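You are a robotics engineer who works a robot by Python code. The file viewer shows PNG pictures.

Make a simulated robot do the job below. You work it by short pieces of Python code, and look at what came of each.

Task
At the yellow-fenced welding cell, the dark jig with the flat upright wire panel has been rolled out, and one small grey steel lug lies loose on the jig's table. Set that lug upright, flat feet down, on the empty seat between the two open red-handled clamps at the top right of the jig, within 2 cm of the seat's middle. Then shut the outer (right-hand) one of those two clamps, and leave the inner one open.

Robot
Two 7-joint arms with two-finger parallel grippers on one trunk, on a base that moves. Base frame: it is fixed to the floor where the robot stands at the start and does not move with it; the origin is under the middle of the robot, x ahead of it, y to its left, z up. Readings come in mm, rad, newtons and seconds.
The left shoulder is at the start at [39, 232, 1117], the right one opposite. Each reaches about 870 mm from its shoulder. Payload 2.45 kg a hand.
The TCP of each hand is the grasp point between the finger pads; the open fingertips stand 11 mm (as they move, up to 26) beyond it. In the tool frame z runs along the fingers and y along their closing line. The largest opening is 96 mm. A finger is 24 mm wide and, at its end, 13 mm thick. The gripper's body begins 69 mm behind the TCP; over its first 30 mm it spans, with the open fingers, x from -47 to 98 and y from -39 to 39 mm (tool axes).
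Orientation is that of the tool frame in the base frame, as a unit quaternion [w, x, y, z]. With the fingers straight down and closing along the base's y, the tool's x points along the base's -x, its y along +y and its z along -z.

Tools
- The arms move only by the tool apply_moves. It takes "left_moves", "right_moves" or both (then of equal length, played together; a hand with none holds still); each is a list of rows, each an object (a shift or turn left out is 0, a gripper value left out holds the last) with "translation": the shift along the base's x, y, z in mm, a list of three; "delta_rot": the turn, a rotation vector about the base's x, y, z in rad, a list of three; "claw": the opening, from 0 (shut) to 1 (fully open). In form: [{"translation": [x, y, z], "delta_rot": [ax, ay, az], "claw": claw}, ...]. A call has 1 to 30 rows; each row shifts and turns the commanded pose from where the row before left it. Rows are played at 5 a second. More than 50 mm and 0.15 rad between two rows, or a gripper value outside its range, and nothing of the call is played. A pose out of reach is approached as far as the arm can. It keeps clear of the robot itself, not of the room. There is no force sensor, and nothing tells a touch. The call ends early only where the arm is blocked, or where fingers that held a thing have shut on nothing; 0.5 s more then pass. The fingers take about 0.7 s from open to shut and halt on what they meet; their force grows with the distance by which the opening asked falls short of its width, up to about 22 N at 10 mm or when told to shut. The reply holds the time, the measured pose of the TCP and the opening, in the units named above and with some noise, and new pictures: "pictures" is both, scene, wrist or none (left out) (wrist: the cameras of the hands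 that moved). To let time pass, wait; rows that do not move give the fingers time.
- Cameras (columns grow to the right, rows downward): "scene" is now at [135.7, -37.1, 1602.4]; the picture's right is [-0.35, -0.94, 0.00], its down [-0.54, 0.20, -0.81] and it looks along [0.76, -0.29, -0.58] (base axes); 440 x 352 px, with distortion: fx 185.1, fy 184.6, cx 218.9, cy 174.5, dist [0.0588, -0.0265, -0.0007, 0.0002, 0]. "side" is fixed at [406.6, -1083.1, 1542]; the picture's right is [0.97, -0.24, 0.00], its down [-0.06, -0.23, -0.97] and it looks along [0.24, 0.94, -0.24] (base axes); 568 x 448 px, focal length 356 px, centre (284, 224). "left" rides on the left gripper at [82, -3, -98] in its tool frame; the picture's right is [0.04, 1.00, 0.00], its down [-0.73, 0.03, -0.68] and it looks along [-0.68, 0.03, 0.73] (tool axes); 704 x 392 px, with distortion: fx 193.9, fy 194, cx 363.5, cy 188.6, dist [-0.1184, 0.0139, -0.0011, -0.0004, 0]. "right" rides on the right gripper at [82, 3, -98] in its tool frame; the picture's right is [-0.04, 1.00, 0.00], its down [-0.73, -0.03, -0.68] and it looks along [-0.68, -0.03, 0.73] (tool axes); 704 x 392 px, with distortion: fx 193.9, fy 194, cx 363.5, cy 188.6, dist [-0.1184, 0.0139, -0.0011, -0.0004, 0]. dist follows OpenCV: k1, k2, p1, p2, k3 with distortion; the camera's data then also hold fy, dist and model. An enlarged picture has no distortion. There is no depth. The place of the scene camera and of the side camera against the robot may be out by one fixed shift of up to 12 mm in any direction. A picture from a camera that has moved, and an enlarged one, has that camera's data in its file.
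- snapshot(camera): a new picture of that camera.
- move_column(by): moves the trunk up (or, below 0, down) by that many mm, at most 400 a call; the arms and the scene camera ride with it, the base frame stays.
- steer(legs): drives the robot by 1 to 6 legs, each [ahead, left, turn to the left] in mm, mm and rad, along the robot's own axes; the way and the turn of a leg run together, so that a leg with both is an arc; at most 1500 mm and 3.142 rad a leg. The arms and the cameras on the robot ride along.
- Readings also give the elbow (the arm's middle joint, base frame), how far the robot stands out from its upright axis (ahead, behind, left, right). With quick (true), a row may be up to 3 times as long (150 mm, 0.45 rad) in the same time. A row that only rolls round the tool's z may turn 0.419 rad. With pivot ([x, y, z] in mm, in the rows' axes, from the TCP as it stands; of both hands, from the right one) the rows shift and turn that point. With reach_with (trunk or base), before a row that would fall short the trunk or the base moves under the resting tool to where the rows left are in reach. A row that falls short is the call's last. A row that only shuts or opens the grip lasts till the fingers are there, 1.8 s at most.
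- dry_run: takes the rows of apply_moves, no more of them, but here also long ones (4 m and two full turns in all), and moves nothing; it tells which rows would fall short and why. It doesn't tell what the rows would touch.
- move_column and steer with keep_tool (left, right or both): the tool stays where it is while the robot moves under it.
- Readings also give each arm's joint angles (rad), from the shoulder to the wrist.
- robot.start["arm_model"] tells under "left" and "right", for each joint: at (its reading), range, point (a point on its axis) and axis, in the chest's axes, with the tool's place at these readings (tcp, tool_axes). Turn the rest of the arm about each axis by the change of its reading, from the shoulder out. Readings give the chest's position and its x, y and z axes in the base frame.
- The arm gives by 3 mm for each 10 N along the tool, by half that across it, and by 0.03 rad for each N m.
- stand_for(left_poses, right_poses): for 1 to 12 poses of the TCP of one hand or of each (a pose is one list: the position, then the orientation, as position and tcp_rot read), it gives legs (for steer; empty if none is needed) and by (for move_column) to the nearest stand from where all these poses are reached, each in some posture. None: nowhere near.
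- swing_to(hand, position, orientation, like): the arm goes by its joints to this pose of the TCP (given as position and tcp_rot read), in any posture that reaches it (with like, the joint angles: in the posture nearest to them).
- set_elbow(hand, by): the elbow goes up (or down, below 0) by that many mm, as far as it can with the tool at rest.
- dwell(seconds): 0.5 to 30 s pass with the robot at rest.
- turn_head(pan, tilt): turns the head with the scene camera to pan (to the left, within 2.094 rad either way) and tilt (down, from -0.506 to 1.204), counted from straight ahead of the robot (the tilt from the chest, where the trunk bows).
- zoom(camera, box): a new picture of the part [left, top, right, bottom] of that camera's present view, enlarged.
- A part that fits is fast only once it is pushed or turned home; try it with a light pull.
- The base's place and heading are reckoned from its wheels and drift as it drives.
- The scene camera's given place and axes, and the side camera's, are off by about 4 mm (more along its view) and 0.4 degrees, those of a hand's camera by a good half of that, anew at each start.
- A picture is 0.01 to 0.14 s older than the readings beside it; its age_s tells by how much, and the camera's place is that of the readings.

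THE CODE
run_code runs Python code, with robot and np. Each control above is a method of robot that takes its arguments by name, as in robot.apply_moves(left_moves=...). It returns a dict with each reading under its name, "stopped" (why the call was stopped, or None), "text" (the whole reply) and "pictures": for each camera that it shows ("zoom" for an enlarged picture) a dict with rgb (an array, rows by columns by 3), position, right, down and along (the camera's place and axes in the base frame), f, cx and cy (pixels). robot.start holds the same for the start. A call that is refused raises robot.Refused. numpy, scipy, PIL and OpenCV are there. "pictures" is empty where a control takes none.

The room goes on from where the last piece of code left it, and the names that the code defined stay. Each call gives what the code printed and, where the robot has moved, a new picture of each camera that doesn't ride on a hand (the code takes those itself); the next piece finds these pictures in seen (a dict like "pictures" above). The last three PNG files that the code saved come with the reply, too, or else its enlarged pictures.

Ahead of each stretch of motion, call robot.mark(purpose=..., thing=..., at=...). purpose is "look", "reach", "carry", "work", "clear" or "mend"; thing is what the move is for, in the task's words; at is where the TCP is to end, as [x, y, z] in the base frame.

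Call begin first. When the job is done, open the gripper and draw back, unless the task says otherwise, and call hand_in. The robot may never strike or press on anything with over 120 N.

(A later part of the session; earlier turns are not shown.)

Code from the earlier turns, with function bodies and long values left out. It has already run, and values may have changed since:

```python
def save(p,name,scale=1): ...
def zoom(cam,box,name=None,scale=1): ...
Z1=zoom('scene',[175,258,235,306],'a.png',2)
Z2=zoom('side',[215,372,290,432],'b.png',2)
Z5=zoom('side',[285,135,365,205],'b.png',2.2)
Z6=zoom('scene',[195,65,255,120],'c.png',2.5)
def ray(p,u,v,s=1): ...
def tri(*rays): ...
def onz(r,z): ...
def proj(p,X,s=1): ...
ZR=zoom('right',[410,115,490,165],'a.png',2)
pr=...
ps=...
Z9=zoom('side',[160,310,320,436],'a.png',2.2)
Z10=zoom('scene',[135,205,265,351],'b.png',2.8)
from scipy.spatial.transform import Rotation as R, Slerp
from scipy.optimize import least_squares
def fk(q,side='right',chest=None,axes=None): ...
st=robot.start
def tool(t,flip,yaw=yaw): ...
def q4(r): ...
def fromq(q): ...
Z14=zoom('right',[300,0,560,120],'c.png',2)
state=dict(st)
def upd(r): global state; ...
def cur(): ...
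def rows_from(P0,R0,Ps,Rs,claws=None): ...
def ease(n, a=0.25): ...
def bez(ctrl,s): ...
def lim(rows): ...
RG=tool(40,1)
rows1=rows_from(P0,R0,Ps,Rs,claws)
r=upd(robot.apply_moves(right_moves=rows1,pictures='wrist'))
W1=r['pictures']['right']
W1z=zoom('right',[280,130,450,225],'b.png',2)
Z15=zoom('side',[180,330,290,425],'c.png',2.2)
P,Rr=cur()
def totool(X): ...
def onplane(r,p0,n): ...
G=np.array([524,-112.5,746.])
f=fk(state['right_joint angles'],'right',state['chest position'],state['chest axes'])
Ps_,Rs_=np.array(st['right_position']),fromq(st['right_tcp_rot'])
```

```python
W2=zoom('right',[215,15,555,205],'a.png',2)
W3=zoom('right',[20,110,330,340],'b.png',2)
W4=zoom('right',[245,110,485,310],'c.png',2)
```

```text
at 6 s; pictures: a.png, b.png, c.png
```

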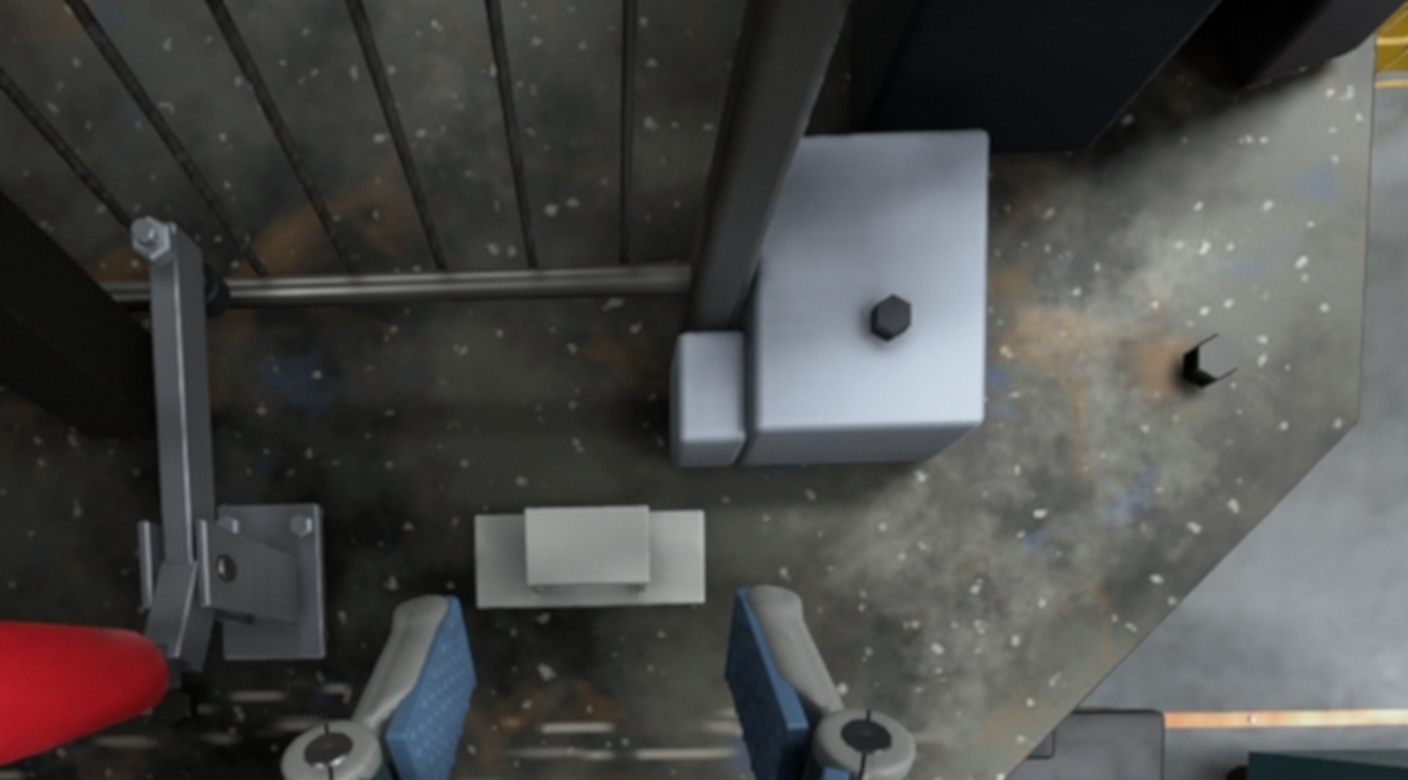

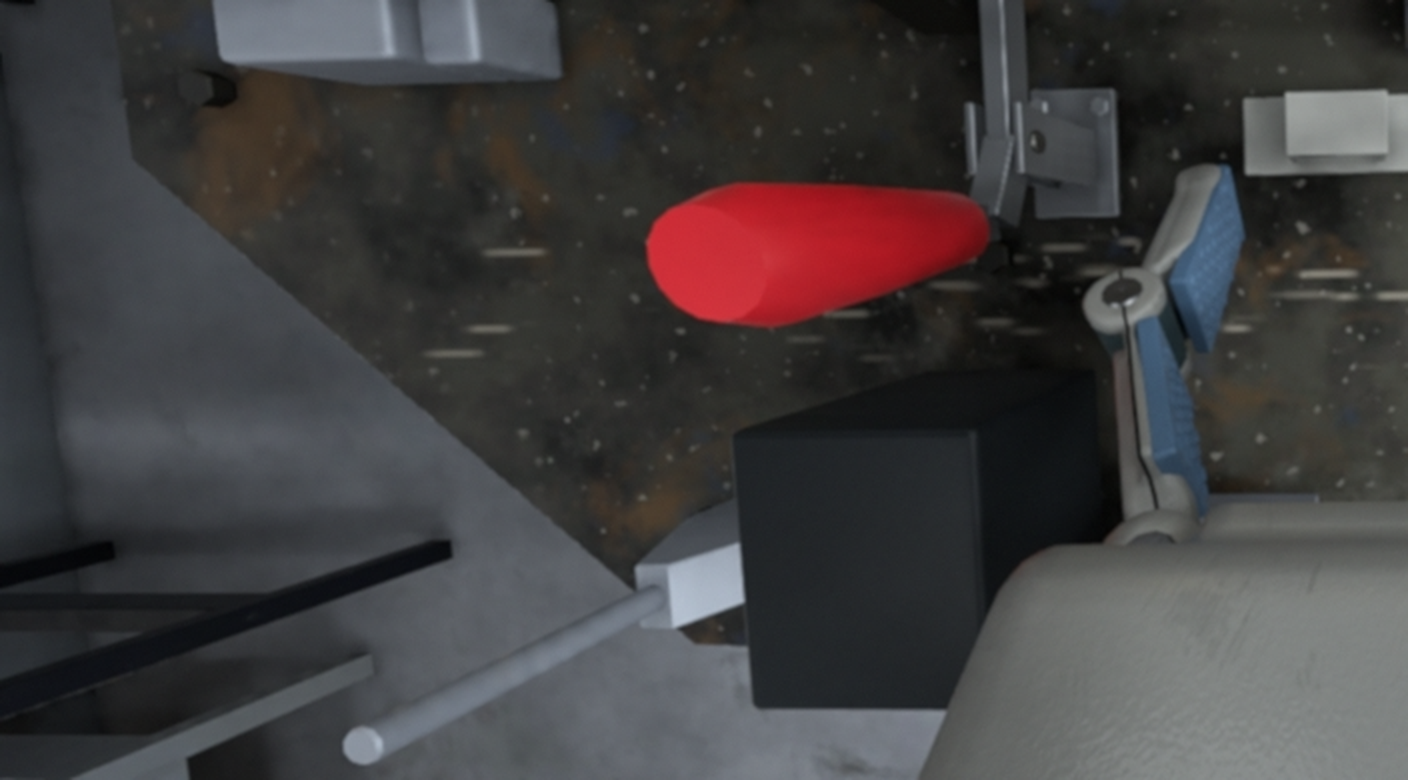

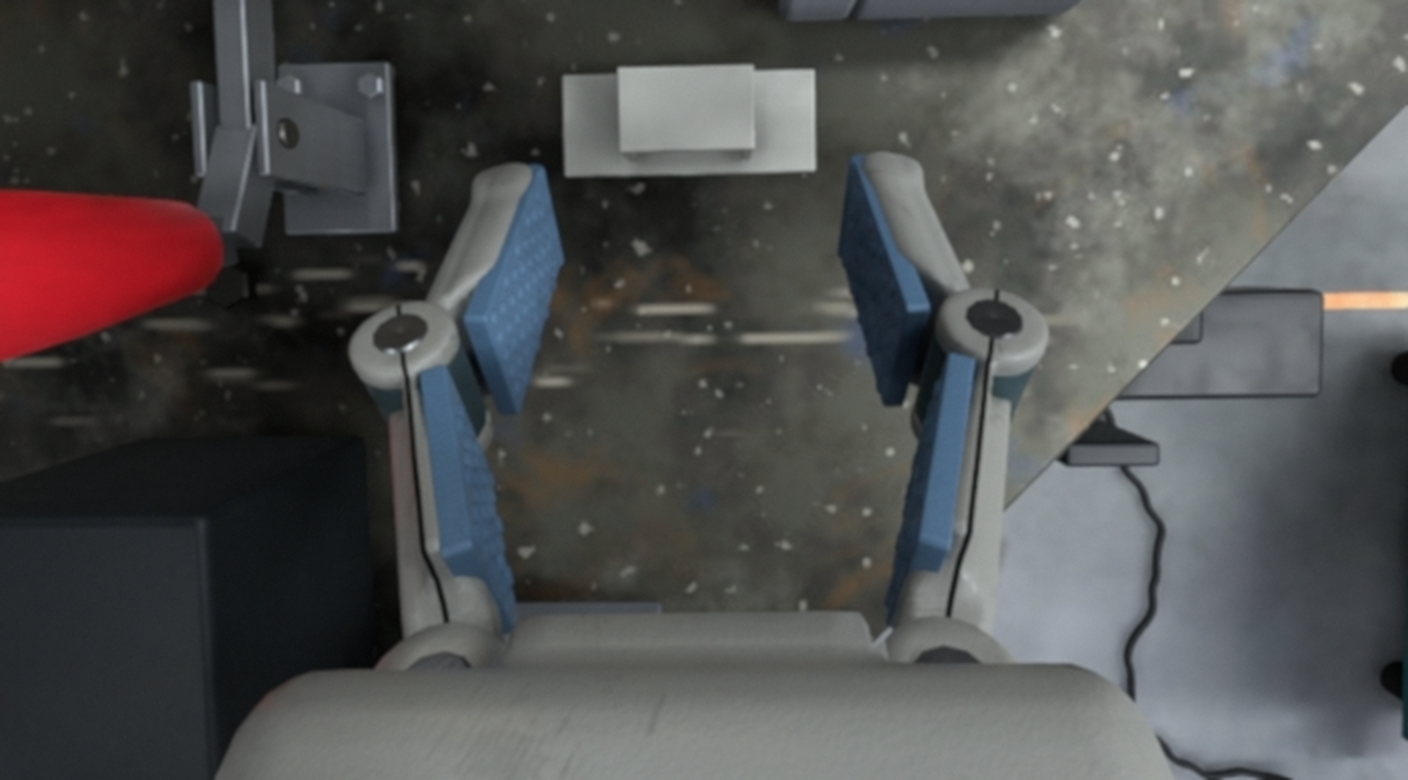

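```python
OBS=[] # (name, cam group, shot, picture, u, v)
def ob(n,g,shot,p,uv,s): OBS.append((n,g,shot,p,ray(p,uv[0],uv[1],s)[1]))
for k in pr:
    ob(k,'scene','s0',Z1,ps[k][0],2); ob(k,'side','d',Z2,ps[k][1],2); ob(k,'right','r0',ZR,pr[k],2)
for k,uv in {'base LF':(565,177),'base RF':(816,170),'base RB':(815,69),'top LF':(620,153),'top RF':(755,149),'top RB':(753,64),'top LB':(617,67)}.items(): ob(k,'right','r1',W4,uv,2)
for k,l in {'bolt':[('scene','s0',Z1,(580,18),2),('side','d',Z2,(913,523),2),('right','r1',W2,(893,314),2)],
 'tbolt':[('scene','s0',Z10,(856,319),2.8),('right','r1',W2,(1217,357),2)],
 'tcorner':[('scene','s0',Z10,(927,318),2.8),('right','r1',W2,(1359,418),2)],
 'marm':[('scene','s0',Z10,(424,476),2.8),('side','d',Z9,(776,406),2.2),('right','r1',W2,(145,235),2)],
 'mh':[('scene','s0',Z1,(58,532),2),('side','d',Z9,(504,321),2.2),('right','r1',W3,(708,262),2)],
 'lpin':[('side','d',Z9,(179,270),2.2),('right','r1',W3,(362,745),2)],
 'rpin':[('scene','s0',Z10,(690,790),2.8),('side','d',Z9,(241,544),2.2),('right','r0',Z14,(1015,506),2)],
 'cbolt':[('side','d',Z2,(435,126),2),('right','r1',W2,(301,523),2),('right','r0',ZR,(1297,447),2)],
 'cpin':[('side','d',Z15,(644,437),2.2),('right','r1',W2,(227,568),2)],
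 'fcorner':[('side','d',Z9,(88,886),2.2),('right','r0',Z14,(780,230),2)]}.items():
    for g,sh,p,uv,s in l: ob(k,g,sh,p,uv,s)
up={'shelf RF top':((722,689),(757,812)),'shelf RF bot':((720,750),(756,892)),'shelf LF top':((78,797),(370,703)),'shelf LF bot':((83,866),(369,769)),
'shelf RB top':((577,617),(1078,790)),
'pin':((519,598),(725,660)),'cbase RF':((632,668),(755,769)),'cbase LF':((410,708),(604,731)),'handle top':((566,118),(838,153)),'handle bot':((556,385),(823,438)),'arm top':((460,74),(771,97)),'cheek RF':((566,550),(765,624)),'cheek LF':((466,565),(699,607))}
for k,(a,b) in up.items(): ob(k,'scene','s0',Z6,a,2.5); ob(k,'side','d',Z5,b,2.2)
FOBS=[]
P1,R1=cur()
for sx,sy,uv in ((1,-1,(346,186)),(-1,-1,(392,395)),(1,1,(1036,165)),(-1,1,(1006,378))): FOBS.append((sx,sy,'right','r1',W1z,ray(W1z,*uv,2)[1]))
for sx,sy,uv in ((1,-1,(651,480)),(-1,-1,(600,531))): FOBS.append((sx,sy,'side','d',Z15,ray(Z15,*uv,2.2)[1]))
def BA():
    names=sorted({o[0] for o in OBS}); shots=sorted({o[2] for o in OBS})
    X0=np.array([tri(*[(o[3]['position'],o[4]) for o in OBS if o[0]==n])[0] for n in names])
    def unpack(x):
        d={'common':x[:3],'side':x[3:9],'scene':x[9:15],'right':x[15:21],'fin':x[21:24],'tcp':x[24:27]}
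        for i,s in enumerate(shots): d[s]=x[27+6*i:33+6*i]
        d['X']=dict(zip(names,x[27+6*len(shots):].reshape(-1,3))); return d
    def corr(d,g,sh,p,dirn):
        A=np.c_[p['right'],p['down'],p['along']]; e=d.get(sh,np.zeros(6))
        o=p['position']+A@d[g][:3]+e[:3]+(d['common'] if g!='right' else 0)
        w=(A@d[g][3:]+e[3:])*1e-3; dd=dirn+np.cross(w,dirn); return o,dd/np.linalg.norm(dd)
    def res(x):
        d=unpack(x); out=[d['common']/6,d['side']/[3,3,5,5,5,5],d['scene']/[3,3,5,5,5,5],d['right']/[1.6,1.6,2.5,3,3,3],(d['fin']-[11.5,30,18])/[1,0.7,6],d['tcp']/0.5]
        for s in shots: out.append(d[s]/([.01]*6 if s=='d' else [.5,.5,.5,1.5,1.5,1.5]))
        for n,g,sh,p,dirn in OBS:
            o,dd=corr(d,g,sh,p,dirn); out.append(np.cross(d['X'][n]-o,dd)/0.4)
        for sx,sy,g,sh,p,dirn in FOBS:
            o,dd=corr(d,g,sh,p,dirn); X=P1+d['tcp']+R1.apply(d['fin']*[sx,sy,1]); out.append(np.cross(X-o,dd)/0.5)
        return np.concatenate(out)
    x0=np.r_[np.zeros(21),11.5,30,18,np.zeros(3+6*len(shots)),X0.ravel()]
    s=least_squares(res,x0); d=unpack(s.x)
    sd=unpack(np.sqrt(np.diag(np.linalg.inv(s.jac.T@s.jac))))
    print('cost',s.cost)
    for k in d:
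        if k!='X': print(k,d[k],sd[k])
    for k in names: print(k,d['X'][k],sd['X'][k])
    return d,corr
CAL,corr=BA()
```

```text
cost 29.31847715908212
common [-0.5  2.7 -1.3] [3.1 3.2 3.3]
side [ 1.1 -0.8 -0.9 -4.2  3.3  0.5] [2.6 2.4 3.6 2.3 2.5 2.1]
scene [-0.6  1.9 -1.4 -1.9 -0.5  1.4] [2.6 2.4 3.2 2.7 2.8 2.7]
right [-0.  -2.1  1.   2.9 -0.4 -2.8] [0.7 0.9 1.4 1.8 1.8 2.1]
fin [11.3 29.8 18.8] [0.2 0.3 1.7]
tcp [ 0.3 -0.1  0.2] [0.5 0.4 0.5]
d [ 0. -0.  0. -0.  0. -0.] [0. 0. 0. 0. 0. 0.]
r0 [-0.2  0.1 -0.1  0.1  0.8  0.4] [0.5 0.5 0.5 1.4 1.4 1.4]
r1 [-0.1  0.1 -0.1  0.4  0.1  0.5] [0.5 0.5 0.5 1.4 1.4 1.3]
s0 [-0.   0.  -0.   0.2  0.1 -0. ] [0.5 0.5 0.5 1.5 1.5 1.5]
arm top [ 741.5 -263.8 1525.9] [2.2 2.2 2.5]
base LF [513.8 -69.9 704.5] [1.  0.6 1.7]
base RB [ 555.7 -144.4  704.3] [1.  0.5 1.7]
base RF [ 524.7 -148.7  704.5] [0.9 0.5 1.7]
bolt [ 607.4 -187.9  738.1] [1.1 0.5 1.6]
cbase LF [ 721.4 -245.3 1415.6] [2.  1.9 2.3]
cbase RF [ 728.9 -297.7 1416.2] [2.  2.  2.3]
cbolt [534.5  -7.2 710.1] [1.1 1.  1.8]
cheek LF [ 732.2 -261.6 1439.3] [2.1 2.  2.3]
cheek RF [ 735.2 -284.8 1439.3] [2.1 2.  2.3]
cpin [512.2  -6.9 747.6] [1.  1.4 2. ]
fcorner [ 297.9 -134.3  701.4] [0.9 1.1 2.1]
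handle bot [ 744.  -285.5 1469.8] [2.1 2.1 2.4]
handle top [ 744.3 -286.8 1517.2] [2.2 2.2 2.5]
lpin [333.5 118.8 804.9] [1.2 1.8 1.7]
marm [594.8  15.3 758.1] [1.2 0.9 1.7]
mh [473.4  -1.  832.2] [1.  0.8 1.5]
pin [ 732.6 -273.5 1431.6] [2.  2.  2.3]
rpin [361.6 -88.5 807.4] [0.9 0.7 1.6]
shelf LF bot [ 701.8 -170.4 1398.7] [1.9 1.8 2.2]
shelf LF top [ 701.9 -170.4 1411.7] [1.9 1.9 2.3]
shelf RB top [ 783.4 -307.9 1412.1] [2.1 2.  2.3]
shelf RF bot [ 722.4 -316.  1398.8] [2.  1.9 2.3]
shelf RF top [ 722.2 -315.6 1411.9] [2.  2.  2.3]
tbolt [ 624.1 -307.6  706.3] [1.4 1.1 2.3]
tcorner [ 609.4 -359.8  702.8] [1.3 1.2 2.2]
top LB [543.9 -86.3 725.5] [1.  0.6 1.6]
top LF [520.6 -89.8 725.7] [0.9 0.6 1.6]
top RB [ 548.9 -124.5  725.8] [1.  0.5 1.6]
top RF [ 525.6 -127.9  726. ] [0.9 0.5 1.6]
at 6 s; pictures: none, as the robot has not moved
```

```python
G=np.array([528.8,-107.9,732.0]); RG=tool(40,1,np.radians(7.9))
P0,R0=cur()
S=ease(7,0.35); sl=Slerp([0,1],R.concatenate([R0,RG]))
Ps=[bez([P0,G+np.array([-14,0,28]),G],s) for s in S]; Rs=[sl(min(s,1)) for s in S]
rows=rows_from(P0,R0,Ps,Rs)
robot.mark(purpose='reach',thing='small grey steel lug',at=list(G))
r=upd(robot.apply_moves(right_moves=rows))
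Z16=zoom('side',[222,372,272,418],'a.png',2.2)
W5=zoom('right',[280,110,450,205],'b.png',2)
```

```text
stopped: None t 8.3 P [ 529.3 -108.2  732. ] w 59.2 q [0.841, 0.623, -1.248, 1.906, -2.859, 1.243, 1.126] elbow [249.9, -409.9, 905.4] chest [23.9, -1.4, 1117.3]
at 8 s; pictures: scene, side, a.png, b.png
```

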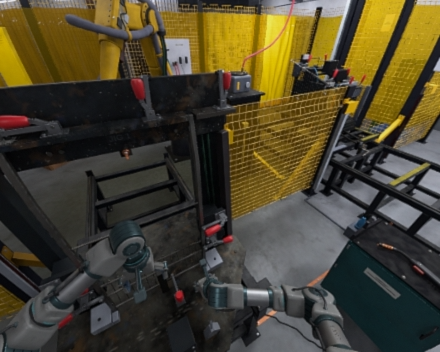

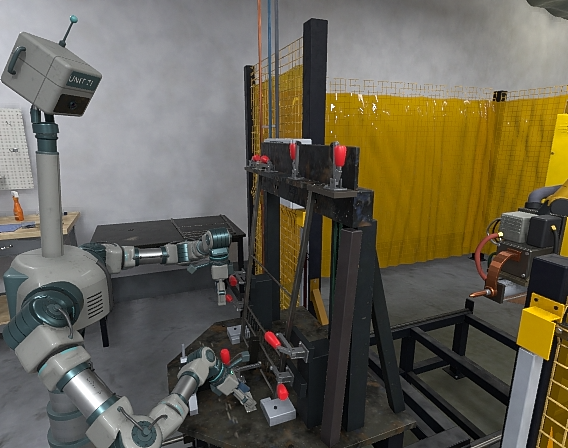

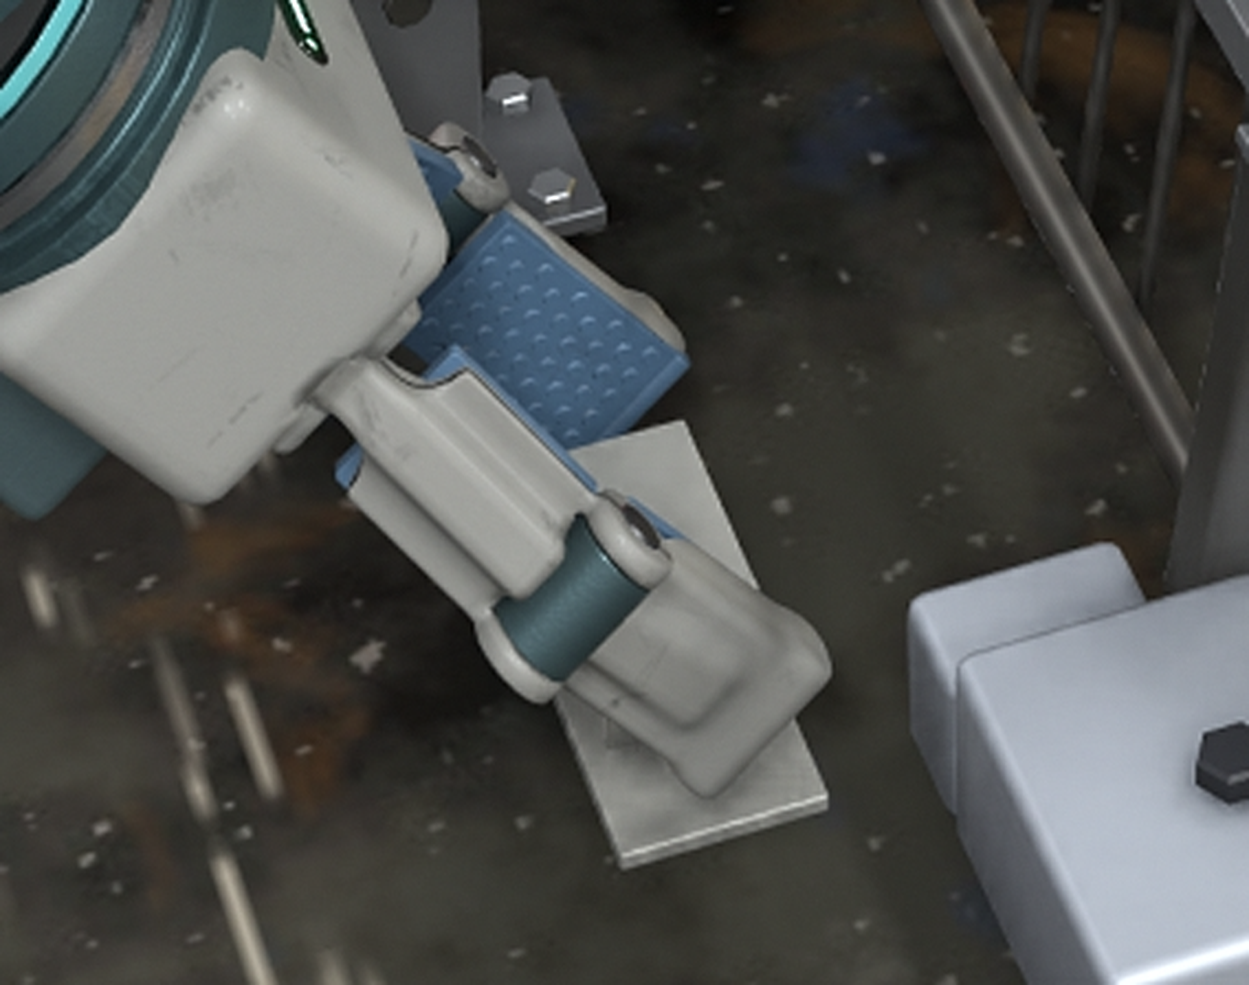

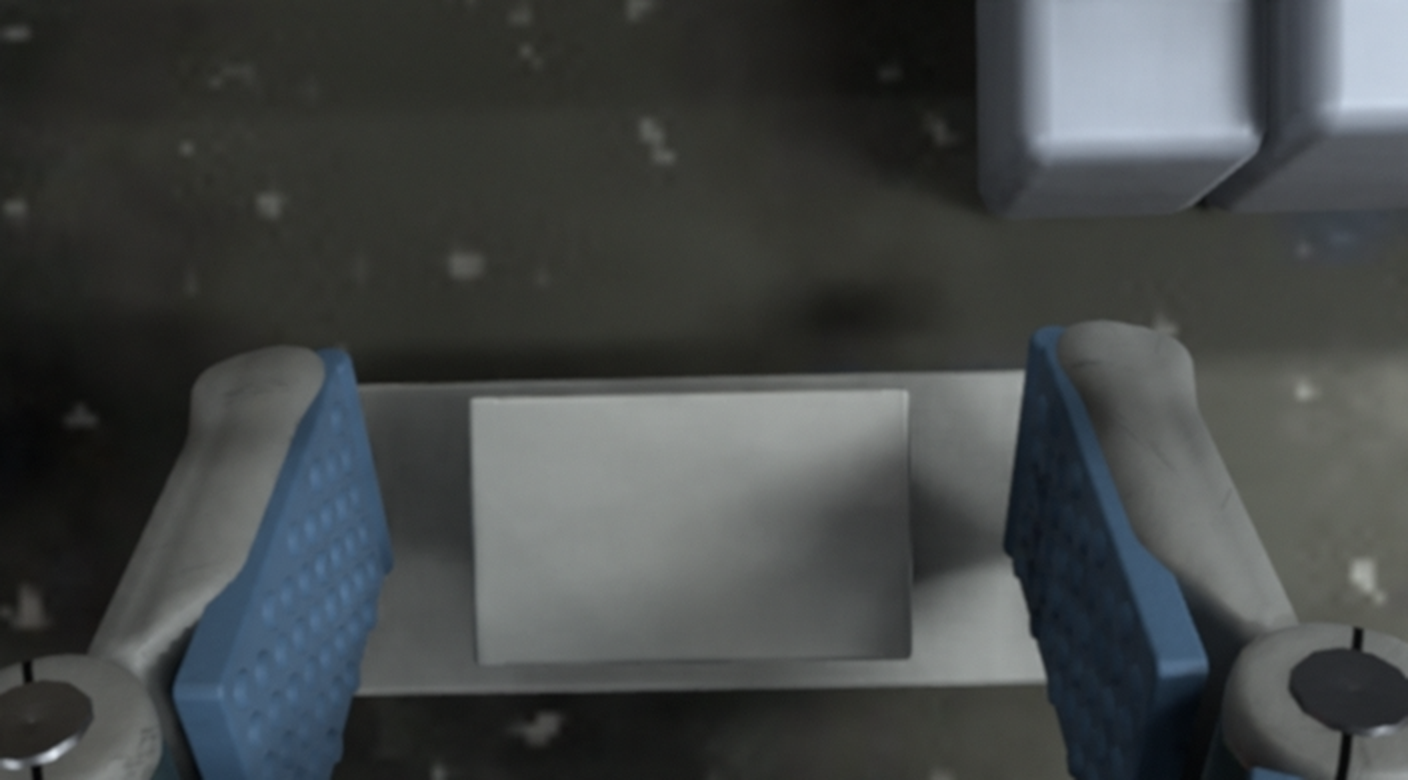

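```python
for k,uv in {'top LF':(478,665),'top RF':(912,658),'top RB':(908,390),'top LB':(471,398)}.items(): ob(k,'right','r2',W5,uv,2)
r=upd(robot.apply_moves(right_moves=[{'claw':0.0}]))
PG,RGm=cur()
W6=zoom('right',[280,110,450,205],'b.png',2)
Z17=zoom('side',[222,372,272,418],'a.png',2.2)
P0,R0=cur()
MID=np.array([540,-185,1190.])
S=ease(18,0.3)
Ps=[bez([P0,P0+[-15,-2,110],[440,-185,950],MID],s) for s in S]
rows2=rows_from(P0,R0,Ps,[R0]*len(Ps)); print(lim(rows2)); print(np.array(Ps))
print(robot.dry_run(right_moves=rows2)['text'])
```

```text
stopped: None t 9.4 P [ 528.9 -108.4  732.3] w 39.3 q [0.84, 0.623, -1.246, 1.909, -2.864, 1.244, 1.127] elbow [245.7, -406.6, 906.1] chest [23.7, -1.4, 1117.3]
(np.float64(45.75236138187988), np.float64(0.0))
[[ 528.6 -108.5  734.7]
 [ 527.4 -108.8  742. ]
 [ 525.2 -109.7  754.1]
 [ 521.6 -111.9  771.1]
 [ 516.1 -115.9  793.4]
 [ 509.1 -122.3  820.9]
 [ 502.2 -130.   849.6]
 [ 496.  -138.5  880. ]
 [ 491.3 -147.4  912.4]
 [ 488.8 -156.3  947.3]
 [ 489.1 -164.7  985. ]
 [ 493.  -172.2 1025.9]
 [ 501.1 -178.4 1070.5]
 [ 511.6 -182.2 1110.8]
 [ 522.4 -184.1 1144.2]
 [ 531.6 -184.8 1169.2]
 [ 537.8 -185.  1184.7]
 [ 540.  -185.  1190. ]]
every row is in reach
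at 9 s; pictures: scene, side, b.png, a.png
```

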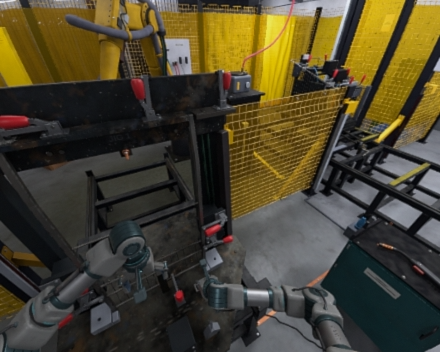

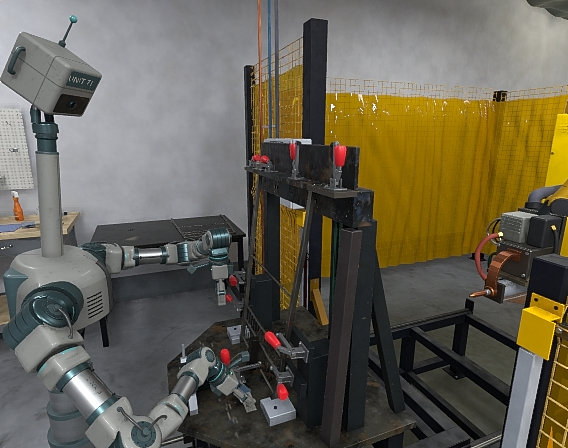

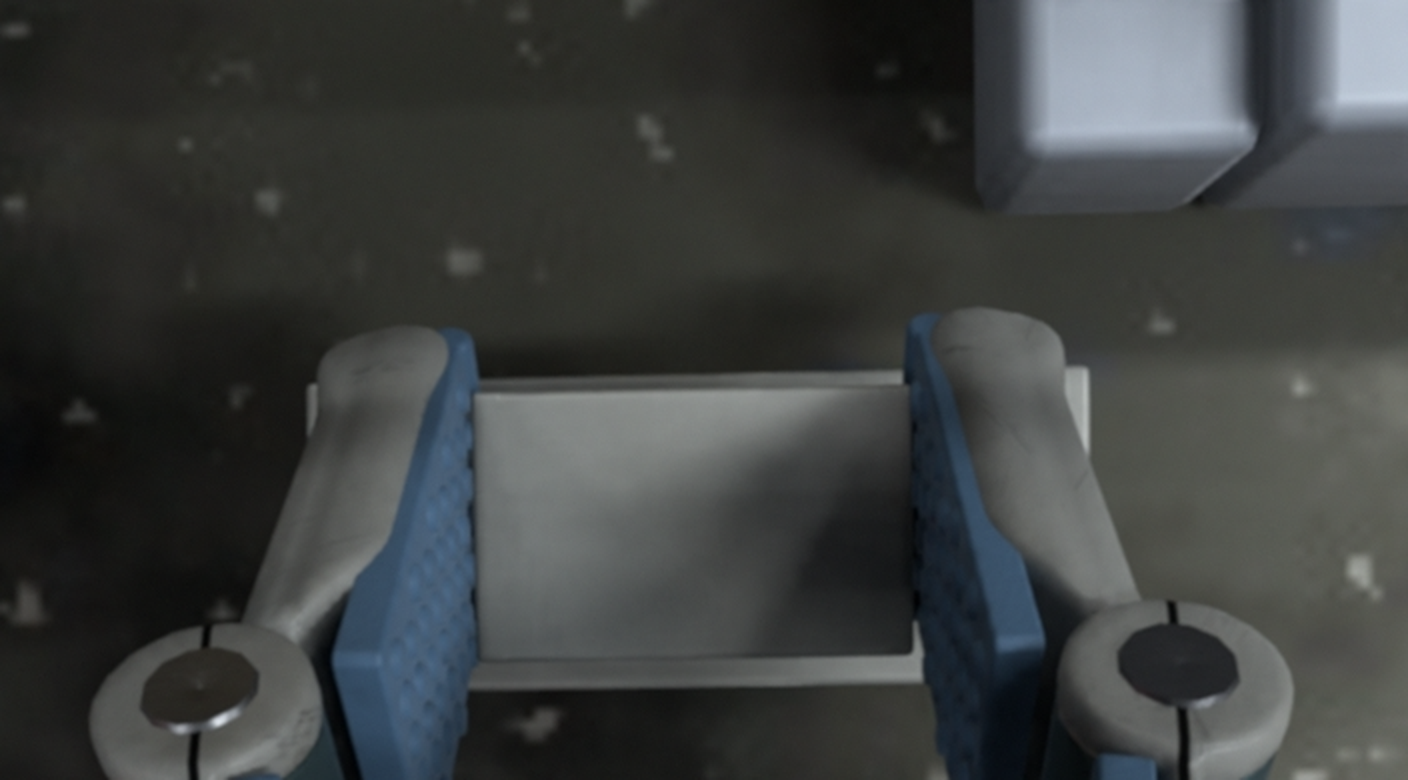

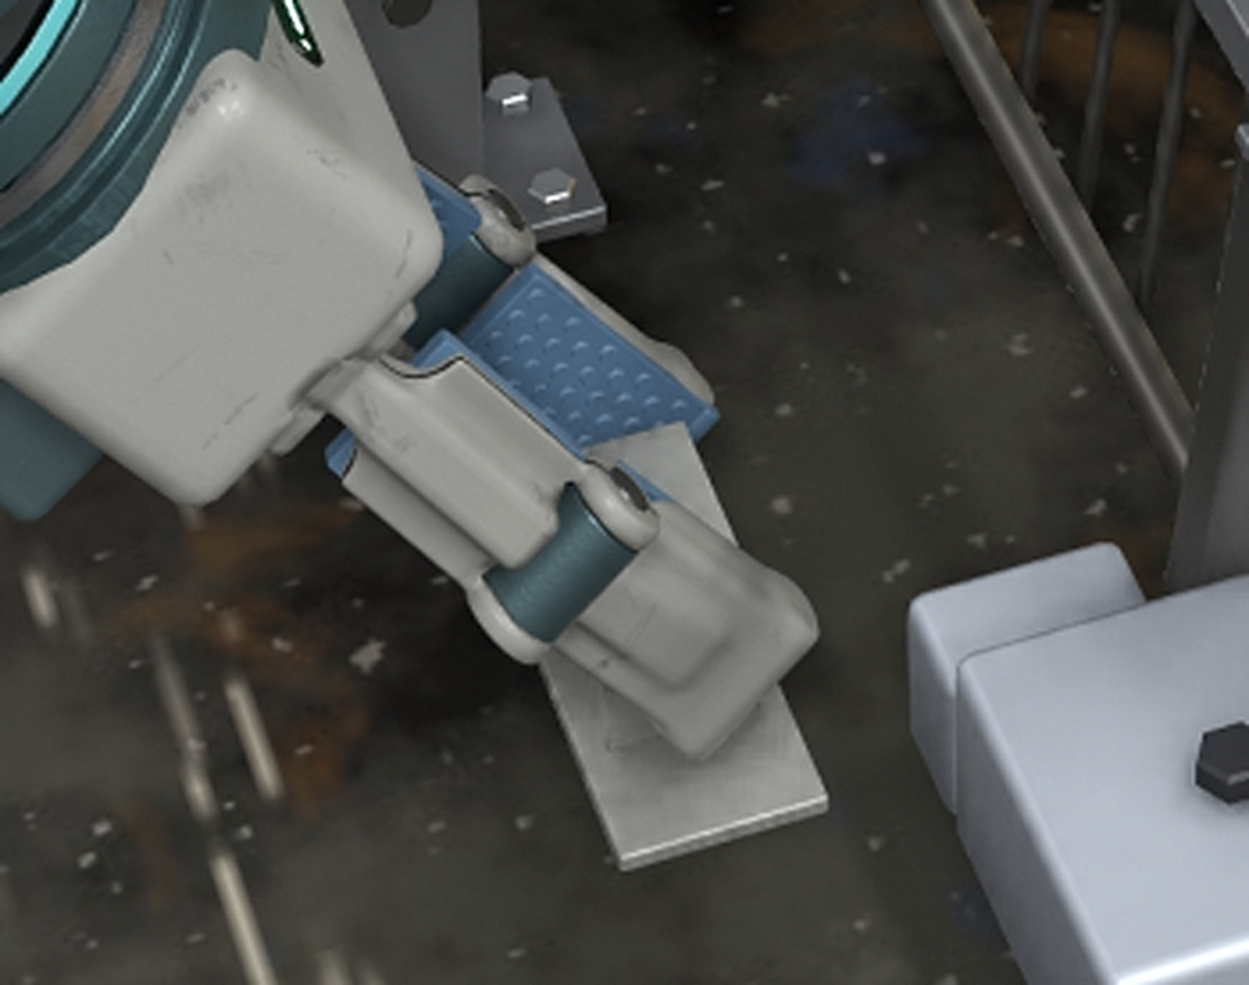

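```python
P0,R0=cur()
MID=np.array([520,-180,1110.])
S=ease(16,0.3)
Ps=[bez([P0,P0+[-12,-2,100],[450,-180,930],MID],s) for s in S]
rows2=rows_from(P0,R0,Ps,[R0]*len(Ps)); print(lim(rows2))
t=robot.dry_run(right_moves=rows2)['text']; print(t)
if 'every row' in t:
    robot.mark(purpose='carry',thing='small grey steel lug',at=[723,-156,1442])
    r=upd(robot.apply_moves(right_moves=rows2))
    if r['stopped'] is None and r['right_width']>34:
        r=upd(robot.move_column(by=270)); print(r['text'])
W7=zoom('right',[280,110,450,205],'b.png',2)
```

```text
(np.float64(38.96462117735457), np.float64(0.0))
every row is in reach
stopped: None t 13.7 P [ 520.3 -177.4 1110.9] w 39.3 q [1.562, 0.78, -0.934, 2.108, -1.99, 1.763, 0.99] elbow [299.9, -458.7, 1107.6] chest [23.5, -0.6, 1117.1]
stopped: None t 17.6 P [ 520.2 -178.9 1379.4] w 39.3 q [1.419, 0.742, -0.887, 2.054, -2.047, 1.773, 0.929] elbow [290.8, -443.9, 1366.5] chest [6.8, -1.2, 1386.4]
time_s: 17.6
left_position: [474.8, 77.9, 1268.8]
left_tcp_rot: [0.002, -0.001, 1.0, 0.001]
left_width: 96.1
left_joint angles: [1.396, 0.394, -1.077, 1.695, 1.443, -2.007, 1.232]
left_elbow: [344.5, 341.1, 1345.8]
right_position: [520.2, -178.9, 1379.4]
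right_tcp_rot: [-0.025, 0.937, 0.066, 0.342]
right_width: 39.3
right_joint angles: [1.419, 0.742, -0.887, 2.054, -2.047, 1.773, 0.929]
right_elbow: [290.8, -443.9, 1366.5]
trunk travel left (down, up): [-555.0, 11.0]
robot x, y, heading: [-3.8, -1.1, -0.001]
stands out: [550.0, 275.0, 413.0, 526.0]
chest position: [6.8, -1.2, 1386.4]
chest axes: [[1.0, 0.0, -0.0043], [0.0, 1.0, 0.001], [0.0043, -0.001, 1.0]]
head pan, tilt: [-0.36, 0.616]
at 18 s; pictures: scene, side, b.png
```

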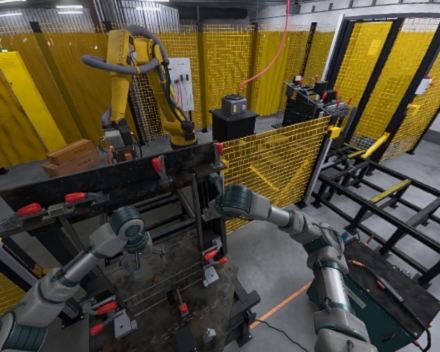

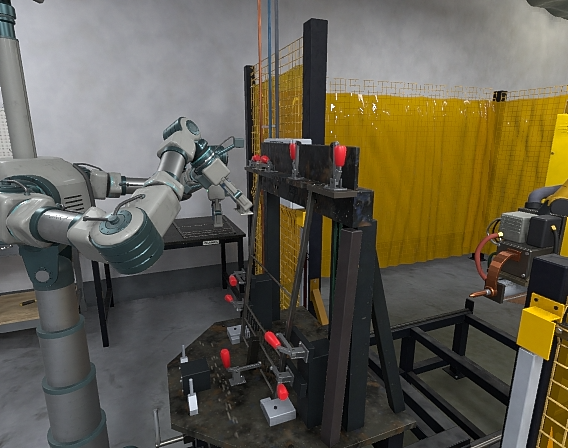

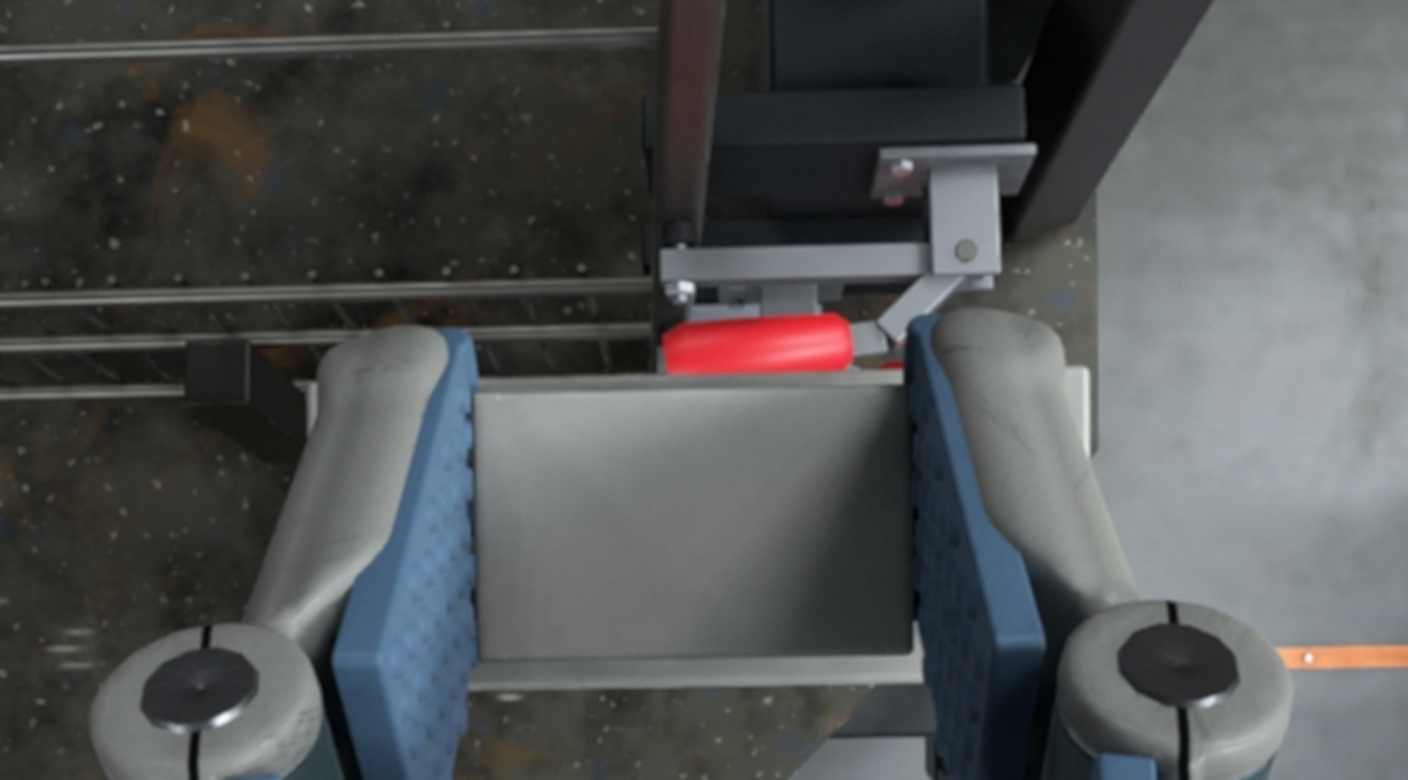

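```python
Z18=zoom('scene',[140,135,235,200],'c.png',2.8)
Z19=zoom('scene',[0,175,115,250],'d.png',2.8)
P0,R0=cur()
PP=np.array([682,-161.5,1472.])
RP=tool(40,1,np.radians(8.0))
S=ease(10,0.35); sl=Slerp([0,1],R.concatenate([R0,RP]))
Ps=[bez([P0,[580,-174,1480],PP],s) for s in S]; Rs=[sl(min(s,1)) for s in S]
rows=rows_from(P0,R0,Ps,Rs); print(lim(rows))
t=robot.dry_run(right_moves=rows+[{'translation':[44,6,-10]},{'translation':[0,0,-25]}])['text']; print(t)
if 'every row' in t:
    robot.mark(purpose='carry',thing='small grey steel lug',at=[723,-156,1442])
    r=upd(robot.apply_moves(right_moves=rows))
    W8=zoom('right',[250,70,480,200],'a.png',2)
    Z20=zoom('side',[275,135,365,205],'b.png',2.2)
    save(Z18,'c.png',2.8)
```

```text
(np.float64(30.709313666005073), np.float64(0.0004644479834887905))
every row is in reach
stopped: None t 20.5 P [ 682.7 -161.6 1473.3] w 39.3 q [1.7, 0.389, -0.969, 1.19, -2.119, 1.625, 0.508] elbow [342.1, -341.2, 1450.5] chest [6.3, 0.2, 1387.0]
at 21 s; pictures: scene, side, a.png, b.png, c.png
```

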